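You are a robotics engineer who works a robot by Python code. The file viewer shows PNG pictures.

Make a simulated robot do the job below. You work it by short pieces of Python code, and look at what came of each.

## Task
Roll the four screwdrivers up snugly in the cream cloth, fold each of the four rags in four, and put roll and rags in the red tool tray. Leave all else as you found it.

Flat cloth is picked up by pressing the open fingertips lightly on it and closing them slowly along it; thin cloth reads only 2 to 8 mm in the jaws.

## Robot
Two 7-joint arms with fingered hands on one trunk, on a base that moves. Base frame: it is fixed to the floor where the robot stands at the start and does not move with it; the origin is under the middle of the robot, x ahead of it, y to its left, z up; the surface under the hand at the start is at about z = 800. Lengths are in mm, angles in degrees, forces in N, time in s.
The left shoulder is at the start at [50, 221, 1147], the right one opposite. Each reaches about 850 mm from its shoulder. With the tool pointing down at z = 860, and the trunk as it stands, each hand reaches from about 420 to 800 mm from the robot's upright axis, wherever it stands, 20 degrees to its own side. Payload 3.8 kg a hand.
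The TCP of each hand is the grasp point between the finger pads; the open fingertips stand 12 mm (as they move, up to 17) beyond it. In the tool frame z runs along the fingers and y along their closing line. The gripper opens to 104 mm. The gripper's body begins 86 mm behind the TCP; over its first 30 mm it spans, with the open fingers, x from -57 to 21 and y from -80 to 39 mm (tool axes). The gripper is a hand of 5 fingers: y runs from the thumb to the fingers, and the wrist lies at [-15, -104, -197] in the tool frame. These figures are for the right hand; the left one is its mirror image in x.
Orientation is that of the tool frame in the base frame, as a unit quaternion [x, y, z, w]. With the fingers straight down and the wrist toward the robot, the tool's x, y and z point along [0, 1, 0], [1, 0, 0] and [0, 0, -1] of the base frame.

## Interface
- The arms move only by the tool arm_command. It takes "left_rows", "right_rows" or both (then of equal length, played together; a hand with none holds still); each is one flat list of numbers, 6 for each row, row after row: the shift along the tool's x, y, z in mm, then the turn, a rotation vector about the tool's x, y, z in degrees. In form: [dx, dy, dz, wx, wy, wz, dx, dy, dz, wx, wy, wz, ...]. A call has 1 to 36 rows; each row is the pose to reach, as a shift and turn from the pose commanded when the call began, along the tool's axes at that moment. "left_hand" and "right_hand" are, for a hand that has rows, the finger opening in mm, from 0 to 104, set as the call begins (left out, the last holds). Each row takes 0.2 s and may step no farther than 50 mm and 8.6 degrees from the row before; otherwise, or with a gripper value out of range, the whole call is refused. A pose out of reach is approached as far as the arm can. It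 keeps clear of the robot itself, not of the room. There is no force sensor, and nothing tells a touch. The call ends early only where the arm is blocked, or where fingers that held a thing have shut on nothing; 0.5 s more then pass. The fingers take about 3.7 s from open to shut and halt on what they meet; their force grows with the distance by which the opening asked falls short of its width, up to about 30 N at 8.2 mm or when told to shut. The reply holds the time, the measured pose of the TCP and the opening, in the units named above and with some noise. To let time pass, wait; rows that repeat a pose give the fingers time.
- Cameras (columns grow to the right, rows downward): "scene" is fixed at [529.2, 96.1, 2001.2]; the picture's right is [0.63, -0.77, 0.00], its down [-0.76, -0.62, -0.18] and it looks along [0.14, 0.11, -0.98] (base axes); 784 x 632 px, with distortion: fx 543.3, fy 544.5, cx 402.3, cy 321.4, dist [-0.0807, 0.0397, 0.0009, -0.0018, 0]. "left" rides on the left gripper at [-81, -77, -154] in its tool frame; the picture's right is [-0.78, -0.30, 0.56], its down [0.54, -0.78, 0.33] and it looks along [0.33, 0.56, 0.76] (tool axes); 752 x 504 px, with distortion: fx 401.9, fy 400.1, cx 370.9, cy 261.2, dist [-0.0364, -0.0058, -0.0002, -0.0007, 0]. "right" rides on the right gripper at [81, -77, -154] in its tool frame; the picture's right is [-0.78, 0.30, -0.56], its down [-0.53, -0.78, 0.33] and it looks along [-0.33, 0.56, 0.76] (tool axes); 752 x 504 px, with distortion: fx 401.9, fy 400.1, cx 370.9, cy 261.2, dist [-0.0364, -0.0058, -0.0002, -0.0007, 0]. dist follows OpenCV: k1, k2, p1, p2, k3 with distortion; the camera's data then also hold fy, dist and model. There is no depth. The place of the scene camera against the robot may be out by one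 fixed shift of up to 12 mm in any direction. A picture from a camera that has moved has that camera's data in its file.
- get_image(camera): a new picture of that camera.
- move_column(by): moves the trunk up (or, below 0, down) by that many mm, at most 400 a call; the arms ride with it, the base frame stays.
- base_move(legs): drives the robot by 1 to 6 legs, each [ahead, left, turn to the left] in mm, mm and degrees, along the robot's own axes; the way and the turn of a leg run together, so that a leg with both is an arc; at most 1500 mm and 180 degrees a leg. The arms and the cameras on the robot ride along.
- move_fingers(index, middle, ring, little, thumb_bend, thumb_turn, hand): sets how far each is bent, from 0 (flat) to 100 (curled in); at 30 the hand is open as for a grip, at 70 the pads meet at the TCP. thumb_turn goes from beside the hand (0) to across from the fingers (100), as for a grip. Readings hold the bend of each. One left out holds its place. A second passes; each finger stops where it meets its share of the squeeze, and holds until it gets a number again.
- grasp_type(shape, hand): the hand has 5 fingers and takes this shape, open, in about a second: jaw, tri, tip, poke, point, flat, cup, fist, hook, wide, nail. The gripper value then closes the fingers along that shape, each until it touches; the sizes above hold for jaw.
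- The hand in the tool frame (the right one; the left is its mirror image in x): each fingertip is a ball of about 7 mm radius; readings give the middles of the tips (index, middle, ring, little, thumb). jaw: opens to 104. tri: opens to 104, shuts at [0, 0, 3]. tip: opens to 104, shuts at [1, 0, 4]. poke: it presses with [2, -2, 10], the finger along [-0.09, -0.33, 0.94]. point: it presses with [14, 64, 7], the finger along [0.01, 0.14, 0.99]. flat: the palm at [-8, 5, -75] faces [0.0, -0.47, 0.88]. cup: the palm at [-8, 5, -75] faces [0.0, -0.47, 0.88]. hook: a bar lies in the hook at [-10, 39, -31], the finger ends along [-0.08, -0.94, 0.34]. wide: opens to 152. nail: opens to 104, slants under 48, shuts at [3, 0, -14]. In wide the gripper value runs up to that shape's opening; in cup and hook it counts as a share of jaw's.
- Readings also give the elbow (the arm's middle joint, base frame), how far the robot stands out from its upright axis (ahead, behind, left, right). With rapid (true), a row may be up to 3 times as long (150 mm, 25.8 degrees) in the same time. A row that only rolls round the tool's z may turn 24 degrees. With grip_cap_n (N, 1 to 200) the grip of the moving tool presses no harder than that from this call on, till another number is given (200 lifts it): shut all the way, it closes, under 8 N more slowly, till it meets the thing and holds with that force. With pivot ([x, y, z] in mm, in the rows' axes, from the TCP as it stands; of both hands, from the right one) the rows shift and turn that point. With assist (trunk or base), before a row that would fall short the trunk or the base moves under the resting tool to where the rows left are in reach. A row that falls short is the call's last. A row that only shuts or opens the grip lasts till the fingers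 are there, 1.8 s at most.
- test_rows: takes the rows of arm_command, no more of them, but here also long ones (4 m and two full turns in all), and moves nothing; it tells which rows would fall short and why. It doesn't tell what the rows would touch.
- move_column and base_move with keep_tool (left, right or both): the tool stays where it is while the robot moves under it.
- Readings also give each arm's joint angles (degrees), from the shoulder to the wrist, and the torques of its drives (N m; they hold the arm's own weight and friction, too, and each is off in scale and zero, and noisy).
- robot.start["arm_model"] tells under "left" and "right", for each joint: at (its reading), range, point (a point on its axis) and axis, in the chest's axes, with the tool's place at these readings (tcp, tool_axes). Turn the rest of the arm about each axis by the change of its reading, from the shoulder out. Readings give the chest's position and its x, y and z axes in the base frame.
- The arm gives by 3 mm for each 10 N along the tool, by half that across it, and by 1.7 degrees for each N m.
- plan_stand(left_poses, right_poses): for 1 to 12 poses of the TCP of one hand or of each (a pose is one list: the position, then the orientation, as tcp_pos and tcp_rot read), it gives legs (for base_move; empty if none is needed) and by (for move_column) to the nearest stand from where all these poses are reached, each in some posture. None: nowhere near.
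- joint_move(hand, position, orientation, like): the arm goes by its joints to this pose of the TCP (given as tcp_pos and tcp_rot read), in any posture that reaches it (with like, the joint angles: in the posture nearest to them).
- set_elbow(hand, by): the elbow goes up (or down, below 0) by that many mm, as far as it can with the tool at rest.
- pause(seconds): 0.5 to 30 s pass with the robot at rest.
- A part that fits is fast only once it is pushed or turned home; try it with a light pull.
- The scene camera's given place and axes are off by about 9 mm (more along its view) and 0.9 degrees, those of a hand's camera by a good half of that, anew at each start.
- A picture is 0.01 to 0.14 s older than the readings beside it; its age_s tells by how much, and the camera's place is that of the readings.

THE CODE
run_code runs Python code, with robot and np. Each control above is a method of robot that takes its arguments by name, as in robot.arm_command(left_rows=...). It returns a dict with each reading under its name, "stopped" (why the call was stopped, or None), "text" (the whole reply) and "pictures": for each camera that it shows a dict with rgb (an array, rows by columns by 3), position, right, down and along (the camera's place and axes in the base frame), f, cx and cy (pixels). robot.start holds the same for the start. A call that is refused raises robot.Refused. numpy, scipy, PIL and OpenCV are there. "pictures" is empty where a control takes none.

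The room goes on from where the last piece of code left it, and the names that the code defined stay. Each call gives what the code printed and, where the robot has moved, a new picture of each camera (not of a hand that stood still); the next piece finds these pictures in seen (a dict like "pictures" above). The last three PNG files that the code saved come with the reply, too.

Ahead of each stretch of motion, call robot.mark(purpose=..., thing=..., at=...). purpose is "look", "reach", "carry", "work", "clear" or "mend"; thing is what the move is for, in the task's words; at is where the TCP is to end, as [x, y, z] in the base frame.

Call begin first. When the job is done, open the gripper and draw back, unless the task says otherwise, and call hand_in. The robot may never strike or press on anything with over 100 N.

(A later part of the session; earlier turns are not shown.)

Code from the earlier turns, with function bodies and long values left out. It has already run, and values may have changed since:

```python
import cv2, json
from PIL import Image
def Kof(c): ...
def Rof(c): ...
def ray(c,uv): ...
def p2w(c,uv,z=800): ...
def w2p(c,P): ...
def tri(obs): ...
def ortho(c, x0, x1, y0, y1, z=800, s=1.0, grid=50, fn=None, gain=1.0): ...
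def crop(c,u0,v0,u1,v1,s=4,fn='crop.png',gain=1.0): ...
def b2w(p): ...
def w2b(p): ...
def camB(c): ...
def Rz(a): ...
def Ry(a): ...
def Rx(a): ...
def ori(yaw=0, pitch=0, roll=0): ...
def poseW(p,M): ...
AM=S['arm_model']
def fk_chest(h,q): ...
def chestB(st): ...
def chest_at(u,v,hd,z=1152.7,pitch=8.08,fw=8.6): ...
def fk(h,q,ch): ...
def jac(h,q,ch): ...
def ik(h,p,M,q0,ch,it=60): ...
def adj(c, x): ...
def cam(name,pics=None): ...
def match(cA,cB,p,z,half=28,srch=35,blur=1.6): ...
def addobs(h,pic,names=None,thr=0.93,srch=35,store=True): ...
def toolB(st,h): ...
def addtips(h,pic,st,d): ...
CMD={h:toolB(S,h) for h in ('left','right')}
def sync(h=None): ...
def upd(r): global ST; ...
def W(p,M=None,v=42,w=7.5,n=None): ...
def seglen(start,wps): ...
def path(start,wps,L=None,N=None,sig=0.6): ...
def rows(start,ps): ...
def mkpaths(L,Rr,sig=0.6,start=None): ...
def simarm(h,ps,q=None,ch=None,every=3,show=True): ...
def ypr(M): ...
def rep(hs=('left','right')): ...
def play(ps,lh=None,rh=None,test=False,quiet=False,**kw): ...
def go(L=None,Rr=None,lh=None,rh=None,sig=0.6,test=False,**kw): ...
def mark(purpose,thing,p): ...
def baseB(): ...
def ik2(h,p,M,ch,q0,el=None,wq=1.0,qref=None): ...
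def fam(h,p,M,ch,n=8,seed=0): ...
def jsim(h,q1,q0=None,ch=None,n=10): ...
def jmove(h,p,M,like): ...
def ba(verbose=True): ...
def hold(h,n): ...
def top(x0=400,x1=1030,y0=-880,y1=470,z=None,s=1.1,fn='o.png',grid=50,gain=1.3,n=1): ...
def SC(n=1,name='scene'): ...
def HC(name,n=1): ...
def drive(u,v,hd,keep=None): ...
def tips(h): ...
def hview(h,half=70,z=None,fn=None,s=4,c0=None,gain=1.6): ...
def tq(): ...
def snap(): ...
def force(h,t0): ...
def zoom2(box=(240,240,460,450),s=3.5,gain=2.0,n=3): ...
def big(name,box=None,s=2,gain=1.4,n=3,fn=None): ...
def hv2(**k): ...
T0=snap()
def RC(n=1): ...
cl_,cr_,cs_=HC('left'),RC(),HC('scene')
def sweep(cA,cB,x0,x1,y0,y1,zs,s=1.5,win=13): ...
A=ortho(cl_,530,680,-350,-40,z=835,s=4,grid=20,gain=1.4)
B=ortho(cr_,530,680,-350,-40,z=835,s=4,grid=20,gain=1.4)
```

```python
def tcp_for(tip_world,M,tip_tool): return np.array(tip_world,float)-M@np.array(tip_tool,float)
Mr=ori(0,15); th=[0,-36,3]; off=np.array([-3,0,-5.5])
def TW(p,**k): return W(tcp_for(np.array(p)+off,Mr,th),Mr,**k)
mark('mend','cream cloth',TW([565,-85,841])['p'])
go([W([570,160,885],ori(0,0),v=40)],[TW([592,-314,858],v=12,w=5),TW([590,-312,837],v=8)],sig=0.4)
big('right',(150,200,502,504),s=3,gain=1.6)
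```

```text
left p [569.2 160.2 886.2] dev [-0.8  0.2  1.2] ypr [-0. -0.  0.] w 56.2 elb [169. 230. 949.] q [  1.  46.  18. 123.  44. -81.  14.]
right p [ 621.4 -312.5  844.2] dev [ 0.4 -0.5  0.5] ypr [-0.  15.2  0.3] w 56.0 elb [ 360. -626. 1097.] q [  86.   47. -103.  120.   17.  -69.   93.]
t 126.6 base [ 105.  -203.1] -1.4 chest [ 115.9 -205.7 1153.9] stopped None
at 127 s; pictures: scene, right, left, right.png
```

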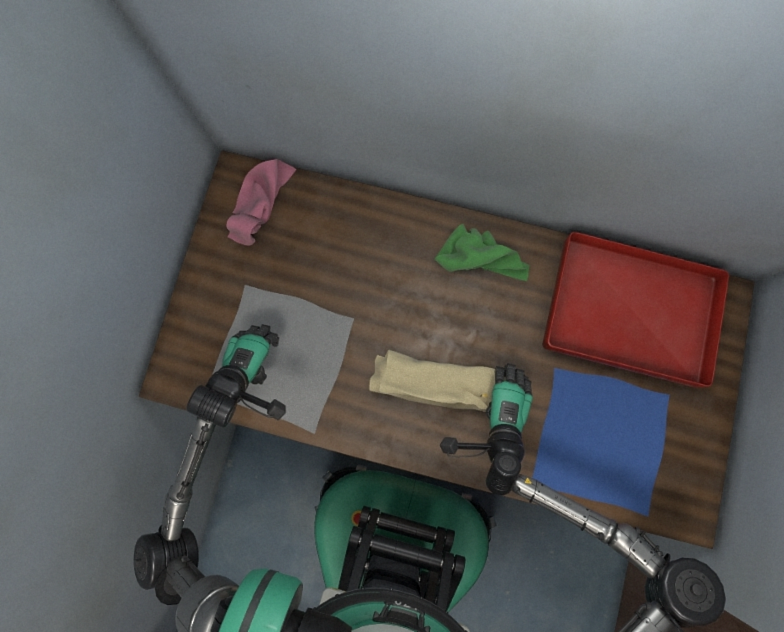

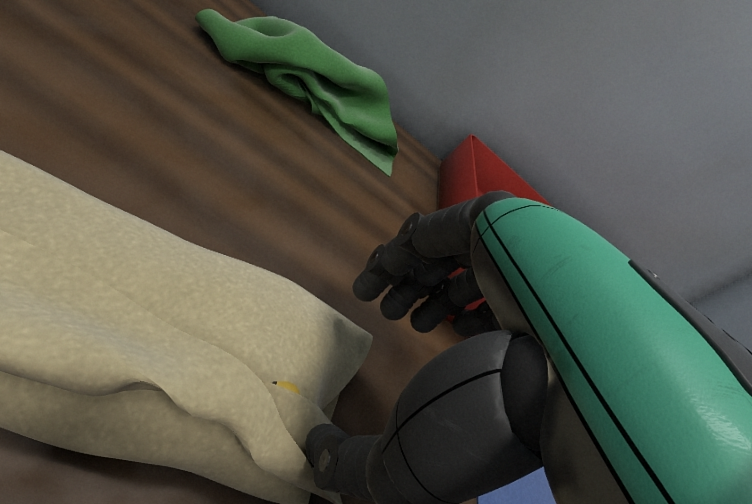

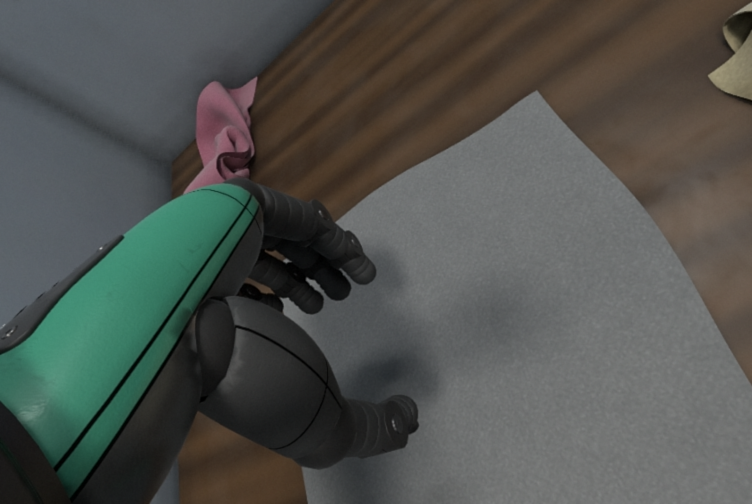

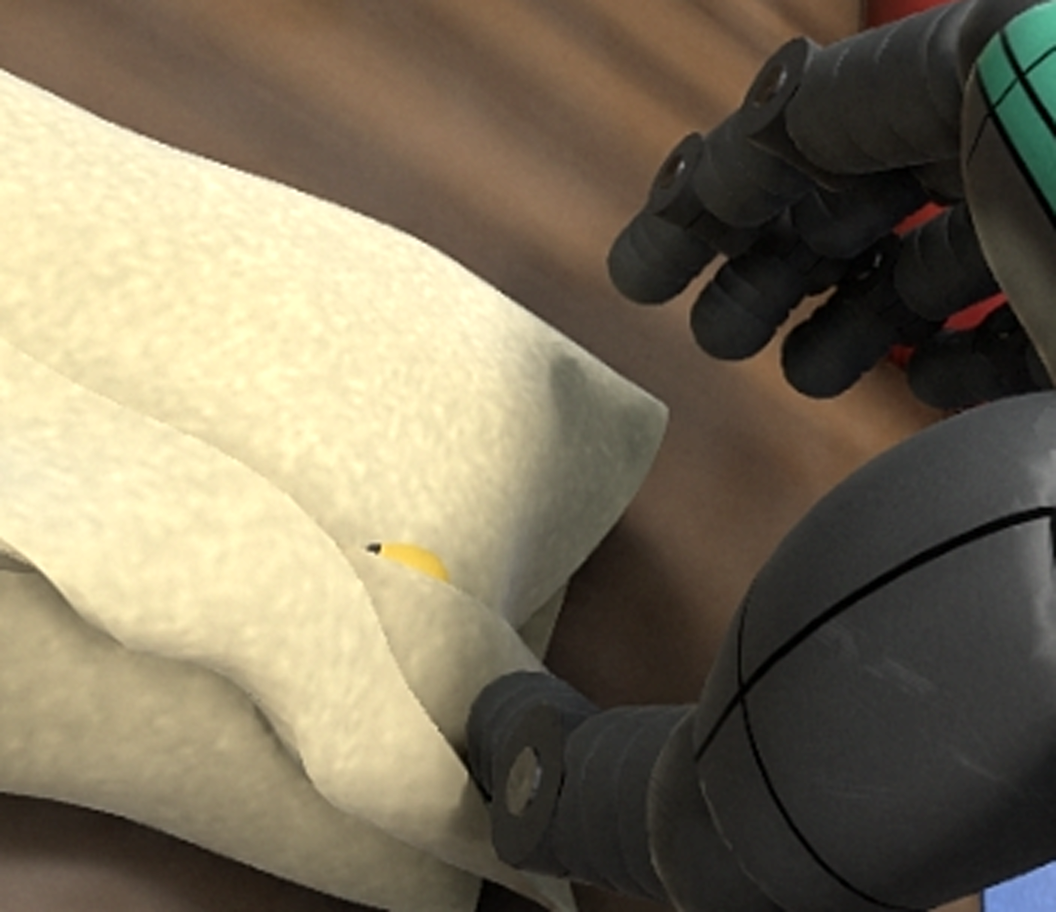

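```python
go(None,[TW([586,-288,842],v=10),TW([576,-255,840],v=12),TW([568,-215,838],v=12)],sig=0.4)
big('right',(0,150,502,504),s=2.2,gain=1.6); top(480,860,-420,-20,z=820,s=2,grid=25,n=3)
```

```text
right p [ 599.5 -215.7  844.1] dev [ 0.5 -0.7 -0.6] ypr [ 0.  15.2  0.1] w 56.0 elb [ 409. -549. 1082.] q [  85.   29. -102.  116.   19.  -82.   98.]
t 129.1 base [ 105.  -203.1] -1.4 chest [ 116.5 -205.5 1152.5] stopped None
at 129 s; pictures: scene, right, right.png, o.png
```

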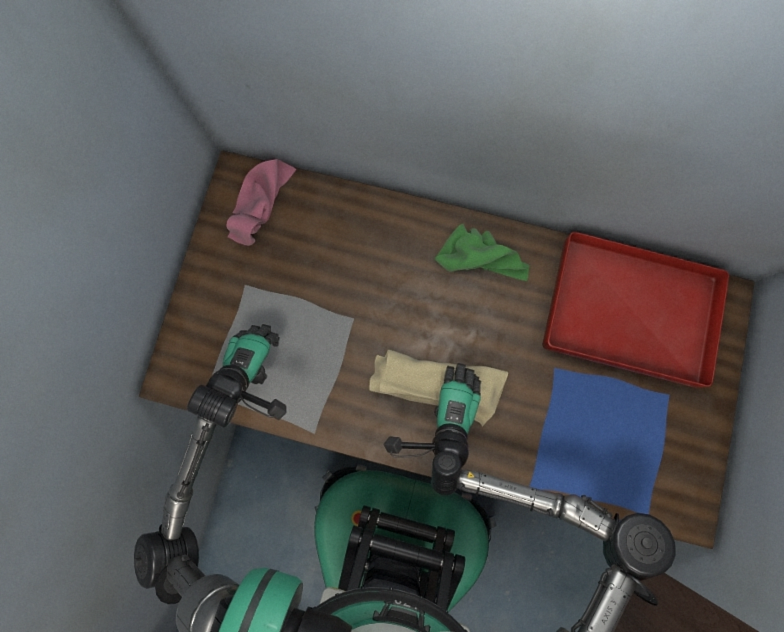

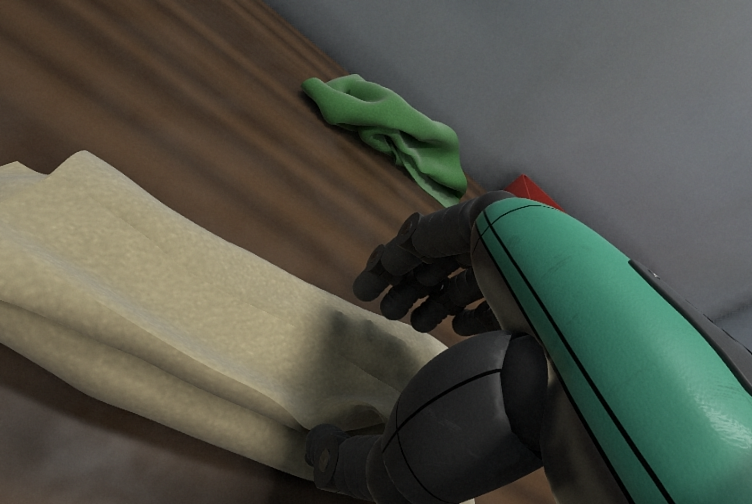

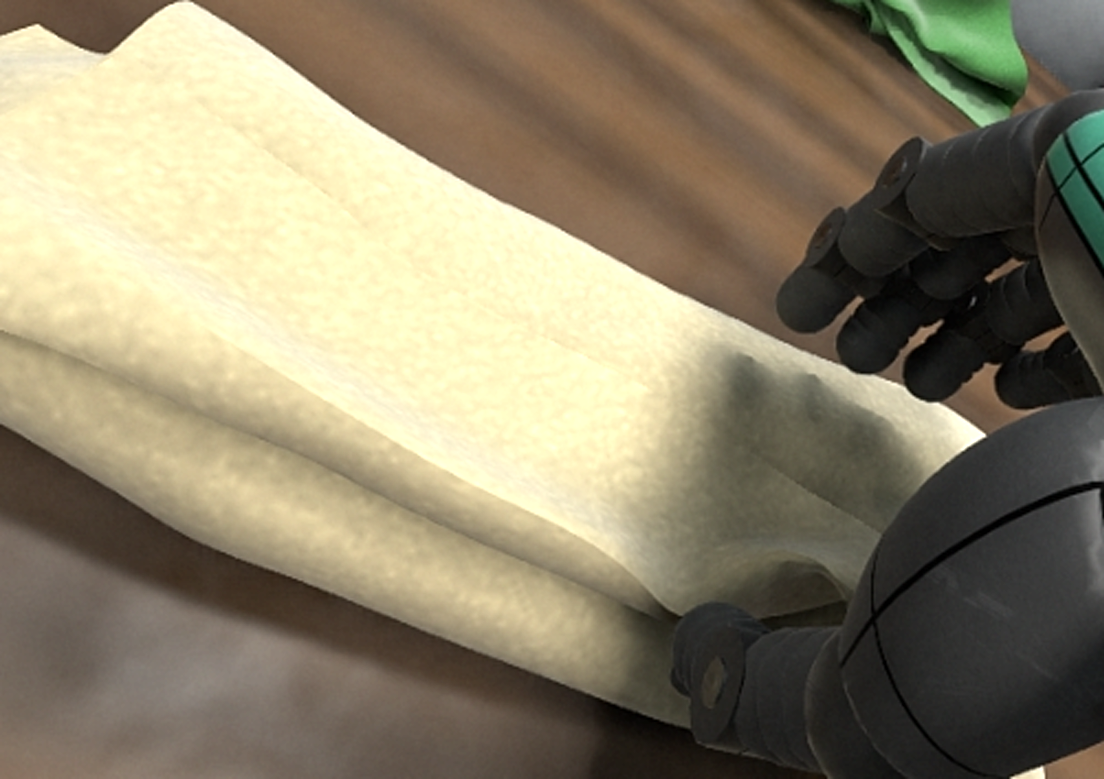

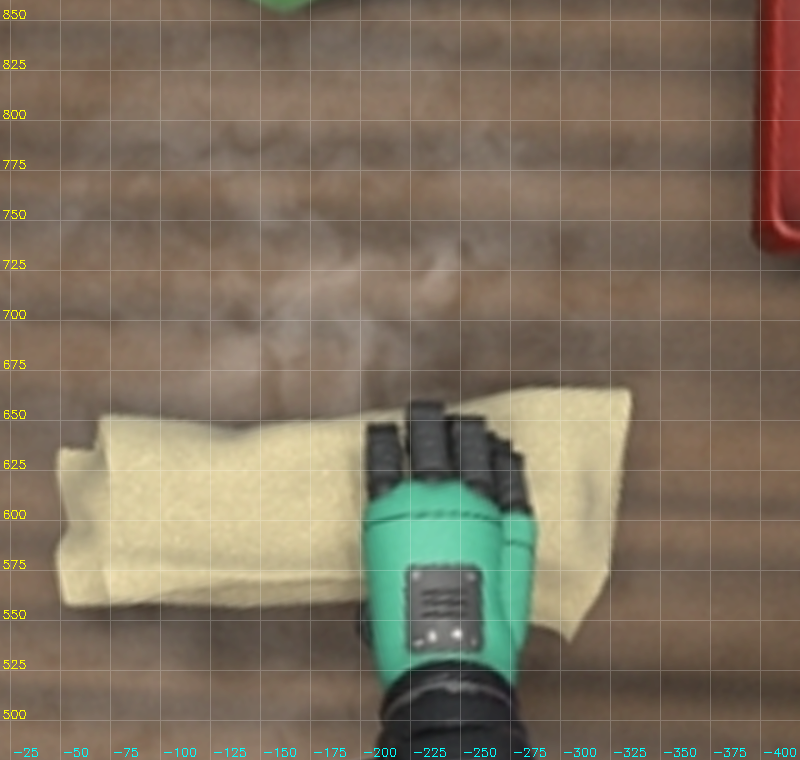

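```python
T0=snap()
go(None,[TW([570,-205,860],v=14),TW([598,-155,858],v=20),TW([599,-152,841],v=7),TW([574,-152,841.5],v=7)],sig=0.35)
print(force('right',T0))
big('right',(0,150,502,504),s=2.2,gain=1.4); top(480,860,-420,-20,z=820,s=2,grid=25,n=3)
```

```text
right p [ 605.2 -152.2  847.9] dev [ 0.2 -0.2 -0.3] ypr [ 0.1 15.2 -0. ] w 56.0 elb [ 428. -490. 1077.] q [  85.   17. -101.  106.   21.  -84.   98.]
t 131.8 base [ 105.  -203.1] -1.4 chest [ 116.2 -205.5 1152.8] stopped None
[ 0.   0.6 -0.2]
at 132 s; pictures: scene, right, right.png, o.png
```

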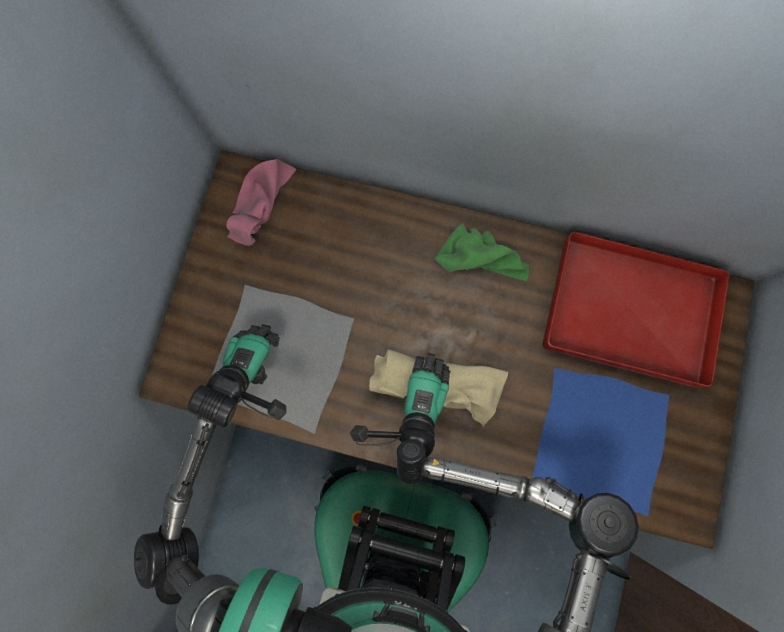

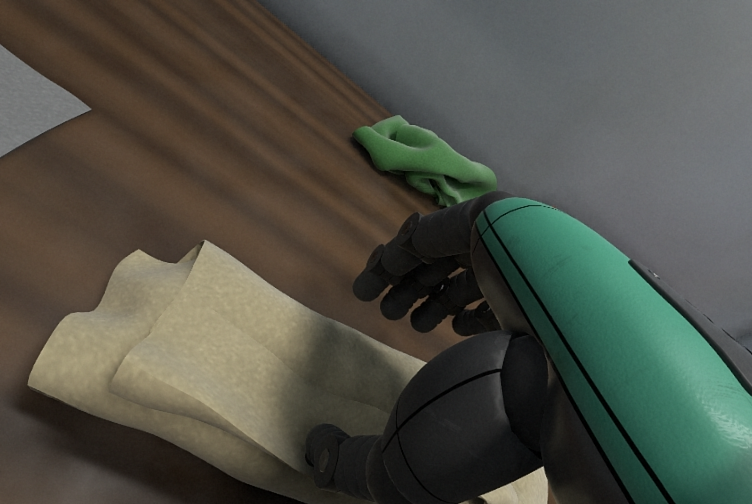

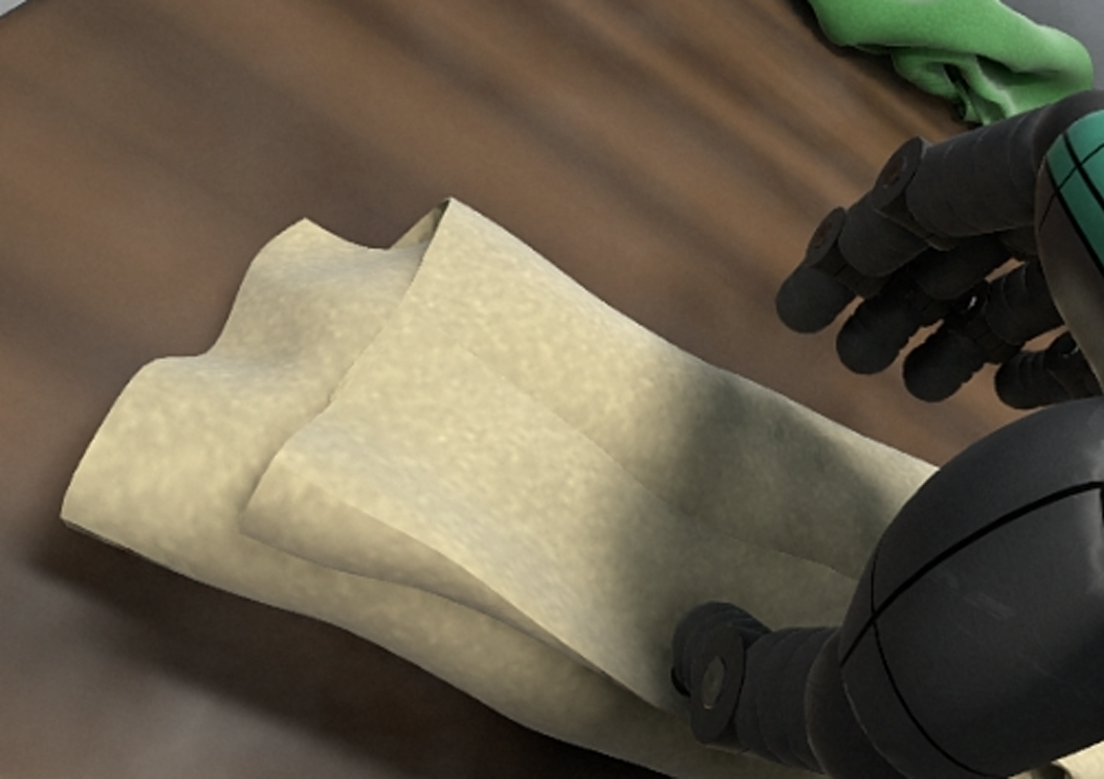

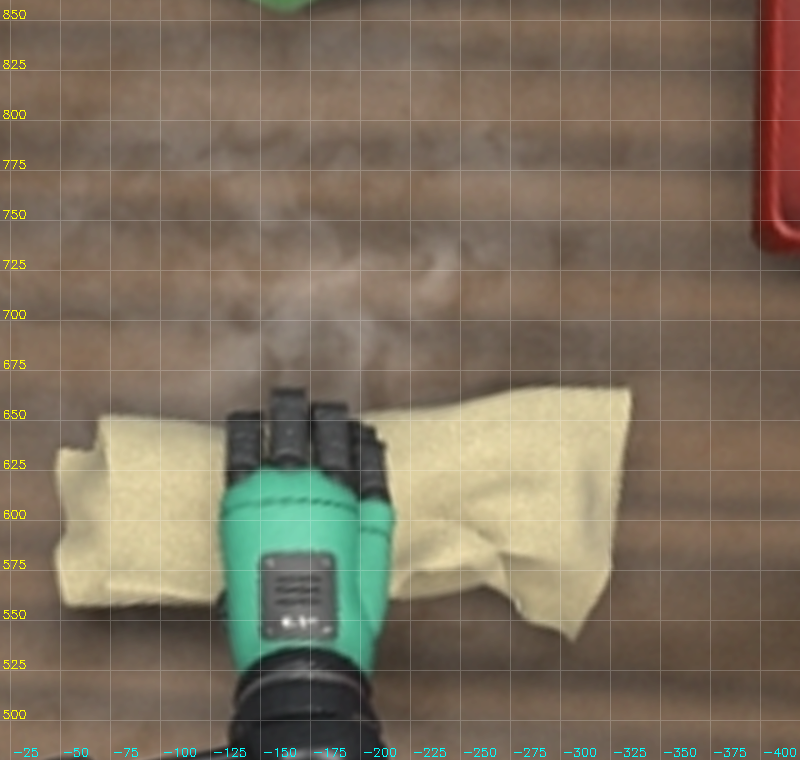

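```python
go(None,[TW([585,-152,852],v=14),TW([601,-150,848],v=14),TW([601,-150,836],v=6)],sig=0.25); print(force('right',T0))
go(None,[TW([590,-150,837.5],v=6),TW([574,-150,838],v=6)],sig=0.2); print(force('right',T0))
big('right',(0,150,502,504),s=2.2,gain=1.4); top(480,860,-420,-20,z=820,s=2,grid=25,n=3)
```

```text
right p [ 632.7 -149.9  843.4] dev [0.7 0.1 0.7] ypr [ 0.1 15.1  0. ] w 56.0 elb [ 429. -484. 1074.] q [  84.   15. -100.  100.   21.  -80.   96.]
t 133.3 base [ 105.  -203.1] -1.4 chest [ 116.2 -205.6 1152.9] stopped None
[-0.1 -0.  -0. ]
right p [ 605.5 -150.6  845.1] dev [ 0.5 -0.6  0.4] ypr [ 0.1 15.2 -0. ] w 56.0 elb [ 428. -488. 1074.] q [  84.   16. -101.  106.   21.  -84.   98.]
t 134.8 base [ 105.  -203.1] -1.4 chest [ 116.2 -205.6 1152.5] stopped None
[ 0.9  0.8 -0.6]
at 135 s; pictures: scene, right.png, o.png
```

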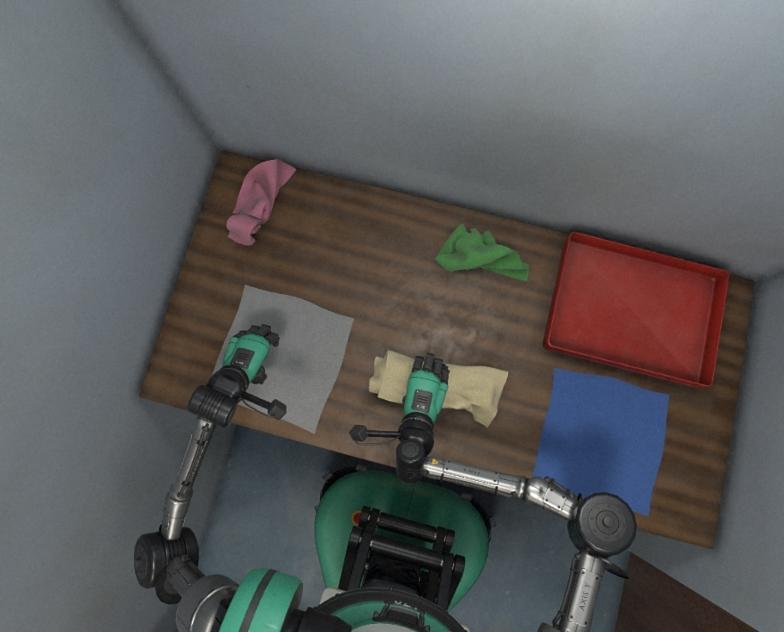

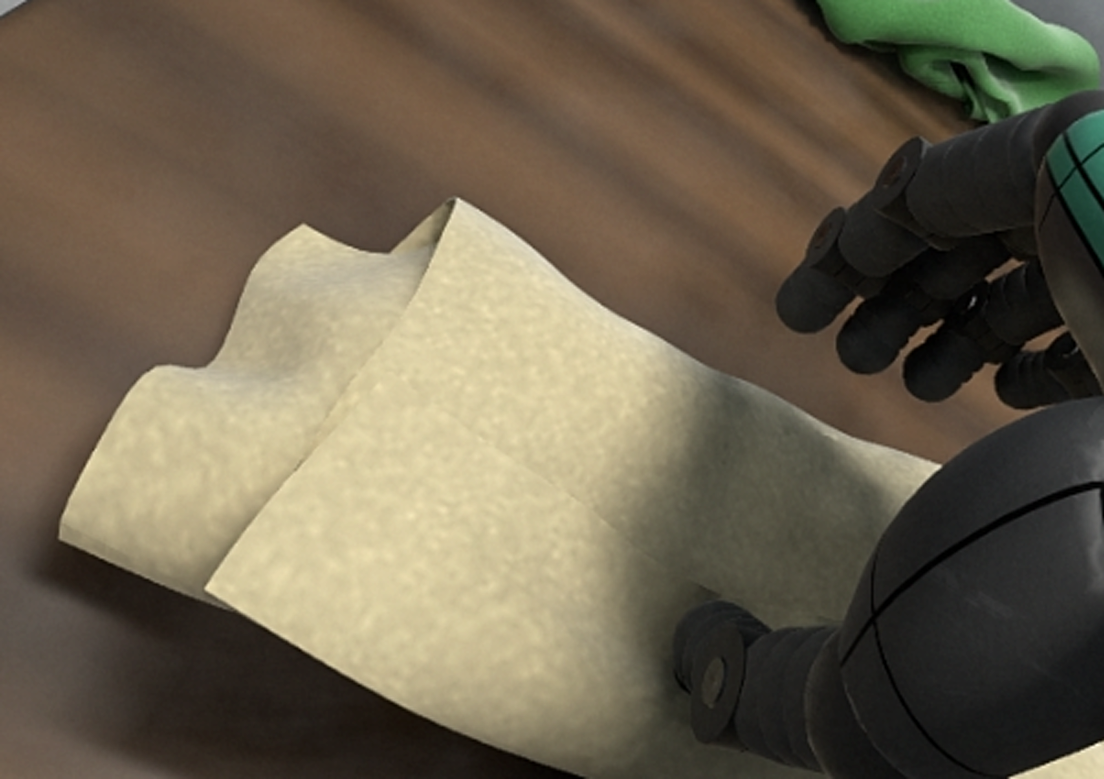

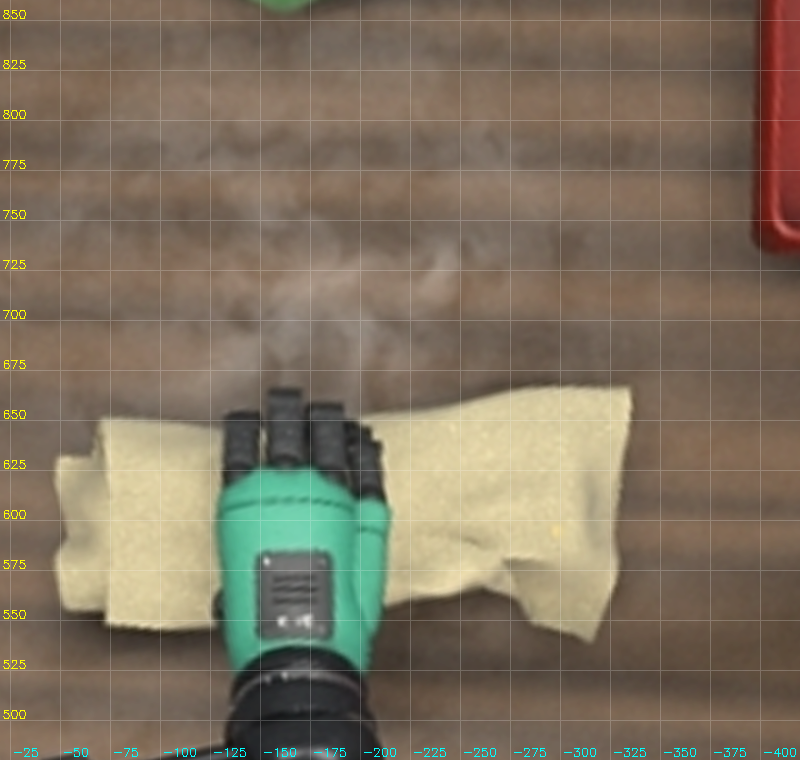

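```python
go(None,[TW([563,-150,833],v=6),TW([555,-150,823],v=6),TW([550,-150,812],v=6),TW([528,-150,810],v=8)],sig=0.25); print(force('right',T0))
big('right',(0,100,502,504),s=2.2,gain=1.4); top(480,860,-420,-20,z=812,s=2,grid=25,n=3)
```

```text
right p [ 561.3 -150.2  821.8] dev [ 2.3 -0.2  5.1] ypr [ 0.  16.2  0.4] w 50.2 elb [ 423. -486. 1057.] q [  81.   16. -104.  111.   15.  -89.  104.]
t 137.1 base [ 105.  -203.1] -1.4 chest [ 115.6 -205.5 1153.8] stopped None
[4.7 1.7 8.4]
at 138 s; pictures: scene, right, right.png, o.png
```

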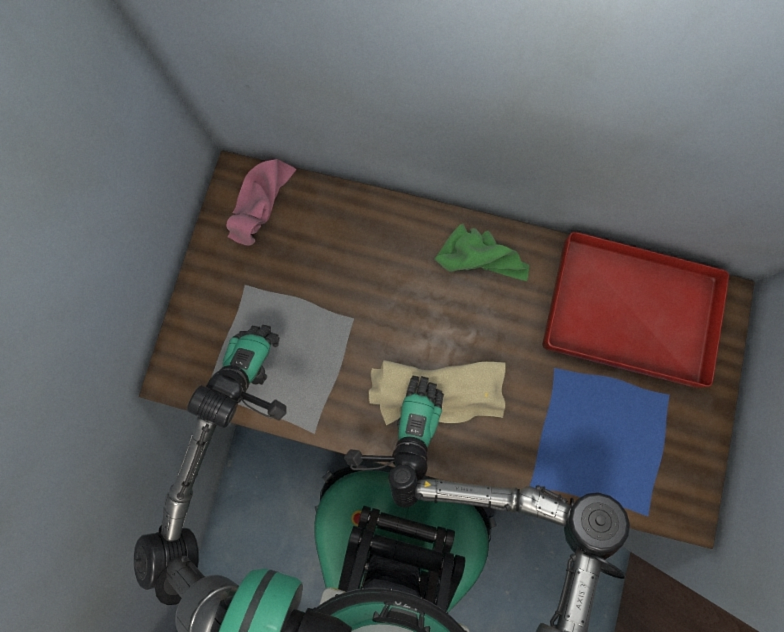

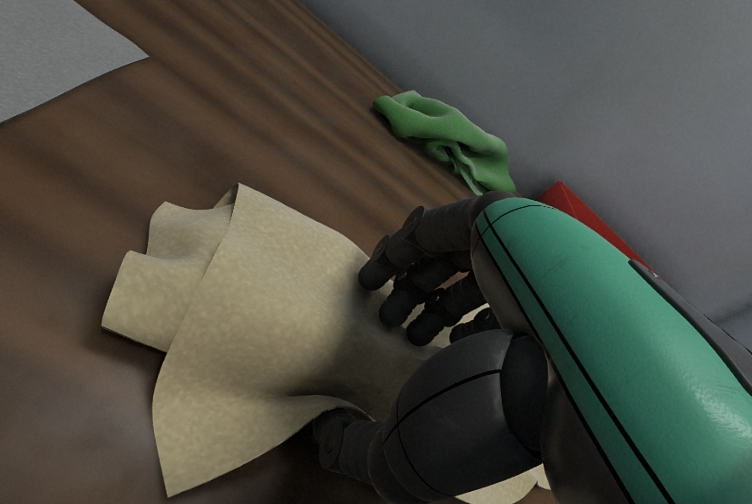

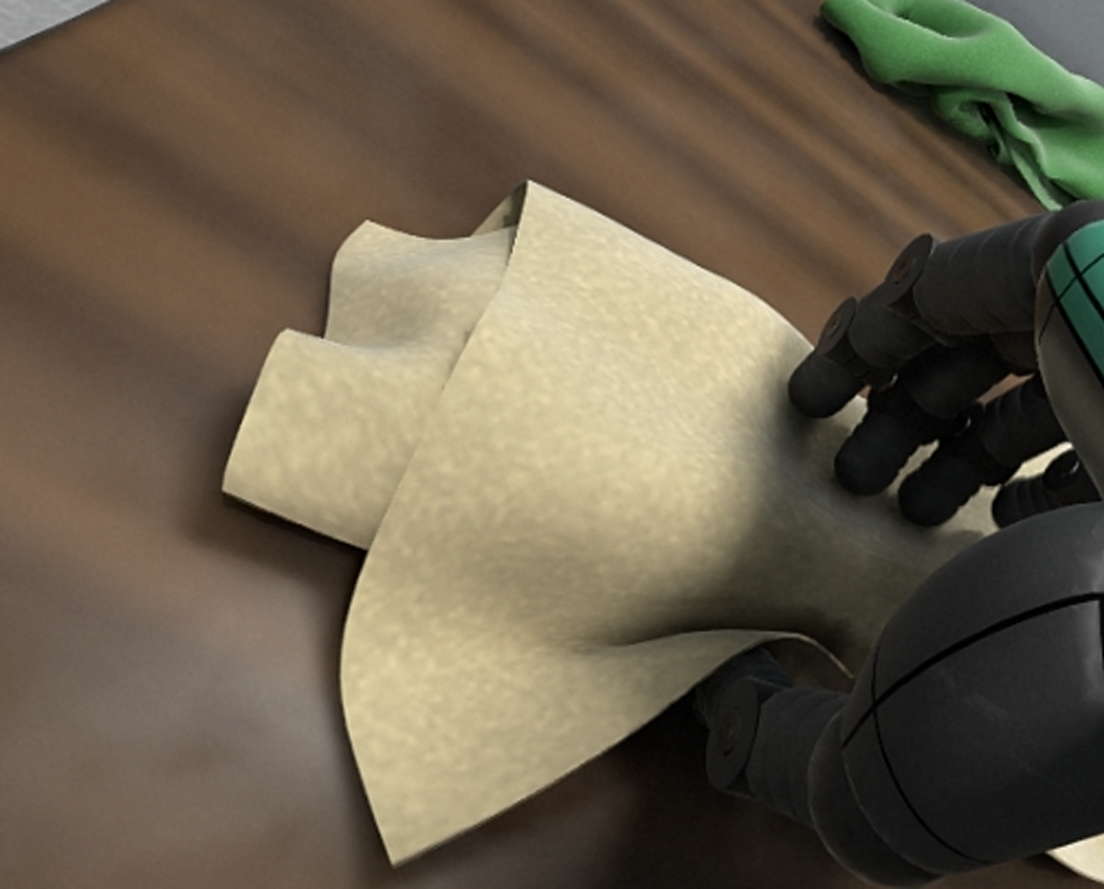

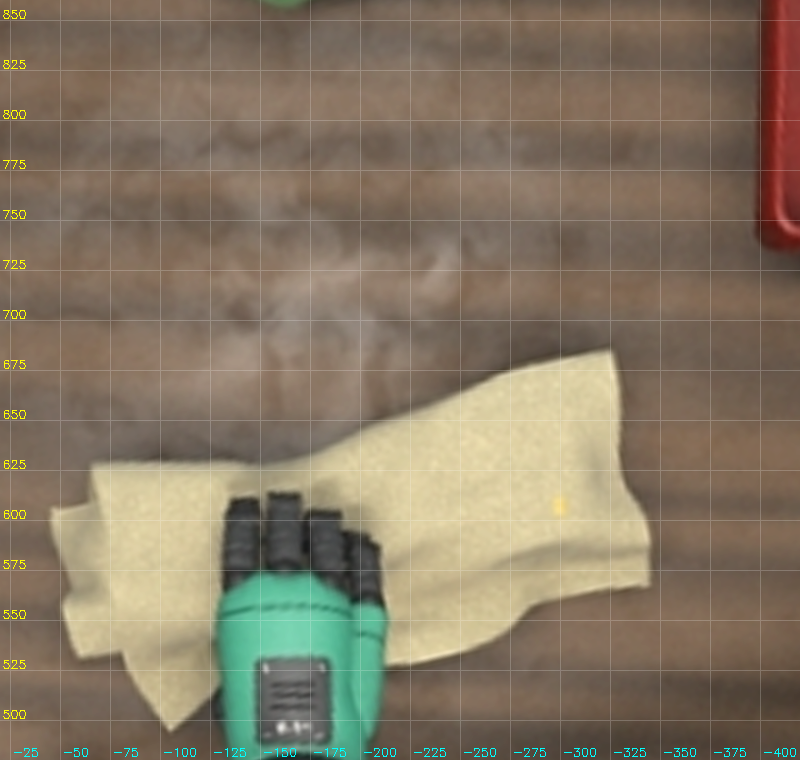

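```python
mark('clear','cream cloth',[520,-190,890])
p,M=CMD['right']
go(None,[W(p+[-2,0,14],M,v=10),W(p+[-28,0,22],M,v=14),W([520,-200,895],ori(0,8),v=25)],sig=0.35)
big('right',(0,50,502,504),s=2.2,gain=1.4); top(460,760,-420,-0,z=812,s=2.5,grid=25,n=3)
```

```text
right p [ 519.6 -200.5  895.4] dev [-0.4 -0.5  0.4] ypr [0.1 8.2 0.4] w 55.2 elb [ 413. -545. 1089.] q [ 86.  28. -94. 128.  31. -96.  98.]
t 139.9 base [ 105.  -203.1] -1.4 chest [ 116.3 -205.4 1152.7] stopped None
at 140 s; pictures: scene, right, right.png, o.png
```

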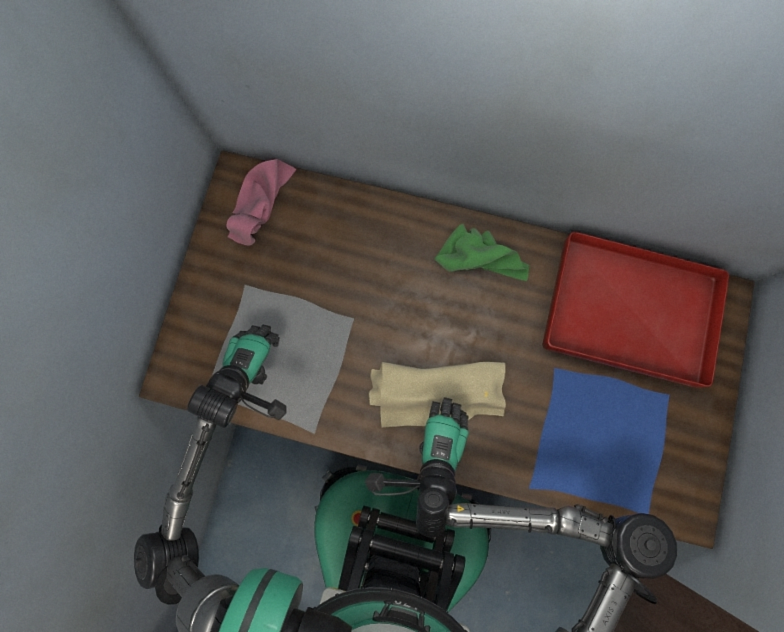

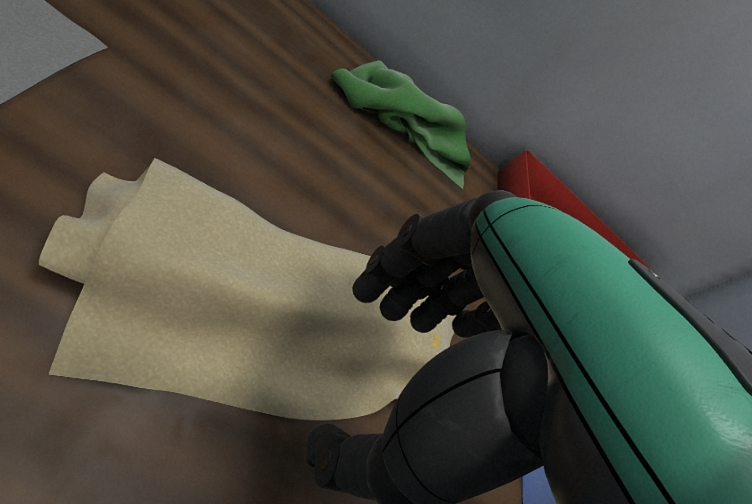

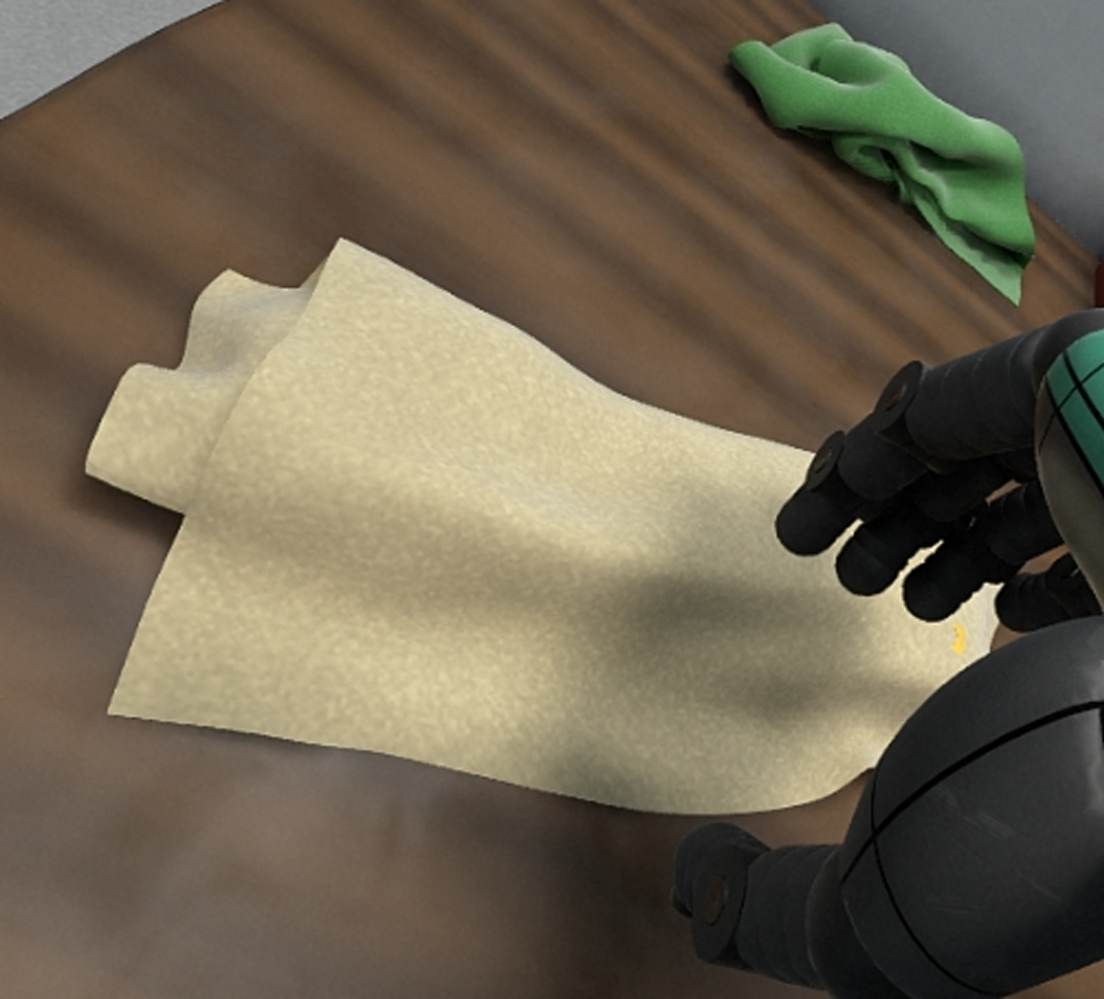

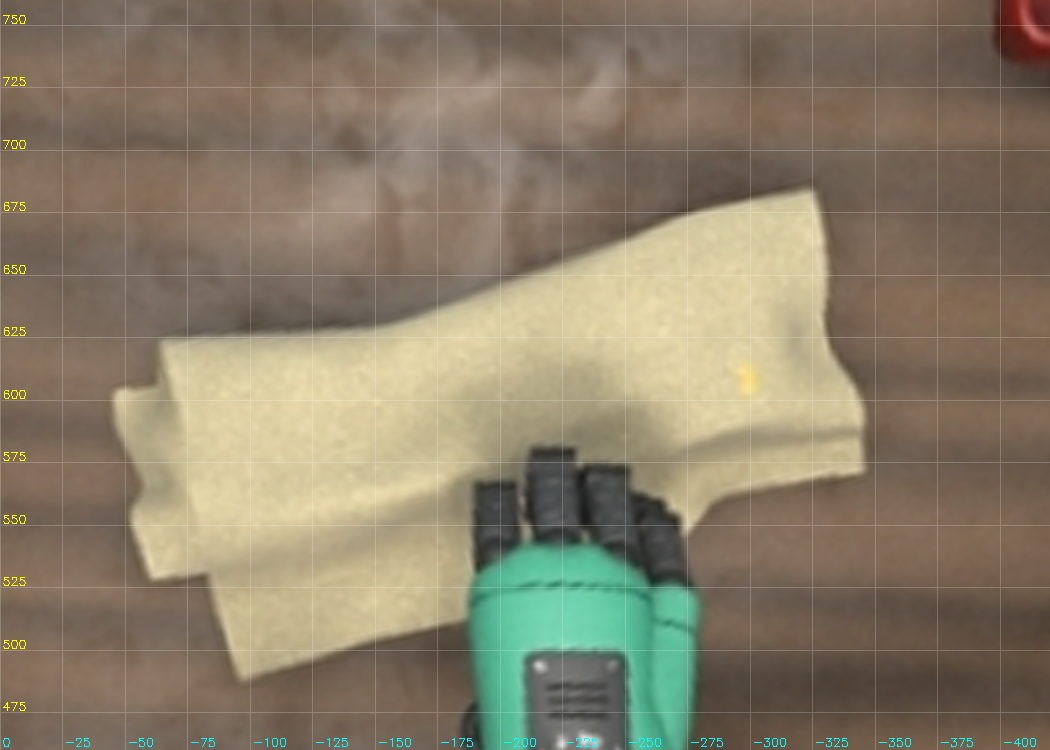

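```python
print(baseB()); rep()
def best(h,P,M,ch,q0,el=None):
    q,e,cs,pts=ik2(h,np.array(P,float),M,ch,q0,el=el); return q,e,pts
for st in [(95,20,0),(100,40,5),(110,0,5)]:
    ch_=chest_at(*st); print('stand',st)
    qL=[55,15,-10,40,40,-85,-60]; qR=[80,0,-90,80,90,-50,-30]
    for nm,pl,pr in [('pinch',[692,151,813],[469,169,808]),('lift',[630,150,925],[407,150,920]),('lay',[628,248,815],[405,248,810])]:
        qL,e1,p1=best('left',pl,ori(-92),ch_,qL); qR,e2,p2=best('right',pr,ori(88),ch_,qR)
        print(' ',nm,'L',qL.round(),round(e1,1),p1[3].round(),'R',qR.round(),round(e2,1),p2[3].round())
```

```text
[ 105.4 -205.1   -1.4]
left p [569.3 159.4 885.4] dev [-0.7 -0.6  0.4] ypr [-0.   0.   0.2] w 56.2 elb [169. 230. 948.] q [  1.  46.  18. 123.  44. -81.  14.]
right p [ 519.6 -200.5  895.4] dev [-0.4 -0.5  0.4] ypr [0.1 8.2 0.4] w 55.2 elb [ 413. -545. 1089.] q [ 86.  28. -94. 128.  31. -96.  98.]
t 139.9 base [ 105.  -203.1] -1.4 chest [ 116.3 -205.4 1152.7] stopped None
stand (95, 20, 0)
  pinch L [ 62.  17. -32.  51.  72. -89. -78.] 0.0 [386. 310. 999.] R [ 68.  16. -83.  98.  68. -56. -10.] 0.0 [ 395. -254. 1006.]
  lift L [ 71.  39. -54.  82.  98. -84. -56.] 0.0 [ 366.  408. 1054.] R [ 81.  21. -81. 118.  73. -63.   7.] 0.0 [ 414. -280. 1068.]
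  lay L [ 64.  47. -59.  73. 103. -77. -77.] 0.0 [ 330.  439. 1038.] R [ 65.   3. -85.  96.  56. -59.   2.] 0.0 [ 390. -185.  990.]
stand (100, 40, 5)
  pinch L [ 73.  14. -58.  43.  91. -79. -78.] 0.0 [ 392.  332. 1037.] R [ 63.  26. -78. 106.  64. -58.  -8.] 0.0 [ 405. -256.  995.]
  lift L [ 78.  32. -63.  78. 100. -80. -57.] 0.0 [ 367.  416. 1070.] R [ 77.  31. -77. 126.  70. -65.   9.] 0.0 [ 427. -279. 1057.]
  lay L [ 68.  39. -63.  70. 102. -77. -76.] 0.0 [ 332.  444. 1036.] R [ 63.  12. -83. 104.  53. -60.   6.] 0.0 [ 410. -185.  983.]
stand (110, 0, 5)
  pinch L [ 66.  16. -42.  49.  79. -86. -79.] 0.0 [ 386.  307. 1013.] R [ 63.  18. -79. 102.  61. -59.  -5.] 0.0 [ 420. -259.  989.]
  lift L [ 75.  37. -59.  81. 101. -83. -59.] 0.0 [ 359.  399. 1063.] R [ 79.  23. -80. 121.  68. -65.  14.] 0.0 [ 450. -278. 1060.]
  lay L [ 67.  43. -63.  70. 104. -79. -79.] 0.0 [ 326.  423. 1040.] R [ 65.   4. -85.  98.  52. -59.   8.] 0.0 [ 422. -186.  988.]
at 140 s; pictures: none, as the robot has not moved
```

```python
import inspect
rep()
```

```text
left p [569.3 159.4 885.4] dev [-0.7 -0.6  0.4] ypr [-0.   0.   0.2] w 56.2 elb [169. 230. 948.] q [  1.  46.  18. 123.  44. -81.  14.]
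right p [ 519.6 -200.5  895.4] dev [-0.4 -0.5  0.4] ypr [0.1 8.2 0.4] w 55.2 elb [ 413. -545. 1089.] q [ 86.  28. -94. 128.  31. -96.  98.]
t 139.9 base [ 105.  -203.1] -1.4 chest [ 116.3 -205.4 1152.7] stopped None
at 140 s; pictures: none, as the robot has not moved
```

```python
top(n=3,s=1.2)
big('scene',s=2,n=3)
print(AM['left']['range'])
```

```text
[[-66.0, 170.0], [-23.0, 147.0], [-147.0, 147.0], [2.0, 144.0], [-164.0, 164.0], [-115.0, 115.0], [-172.0, 172.0]]
at 140 s; pictures: o.png, scene.png
```

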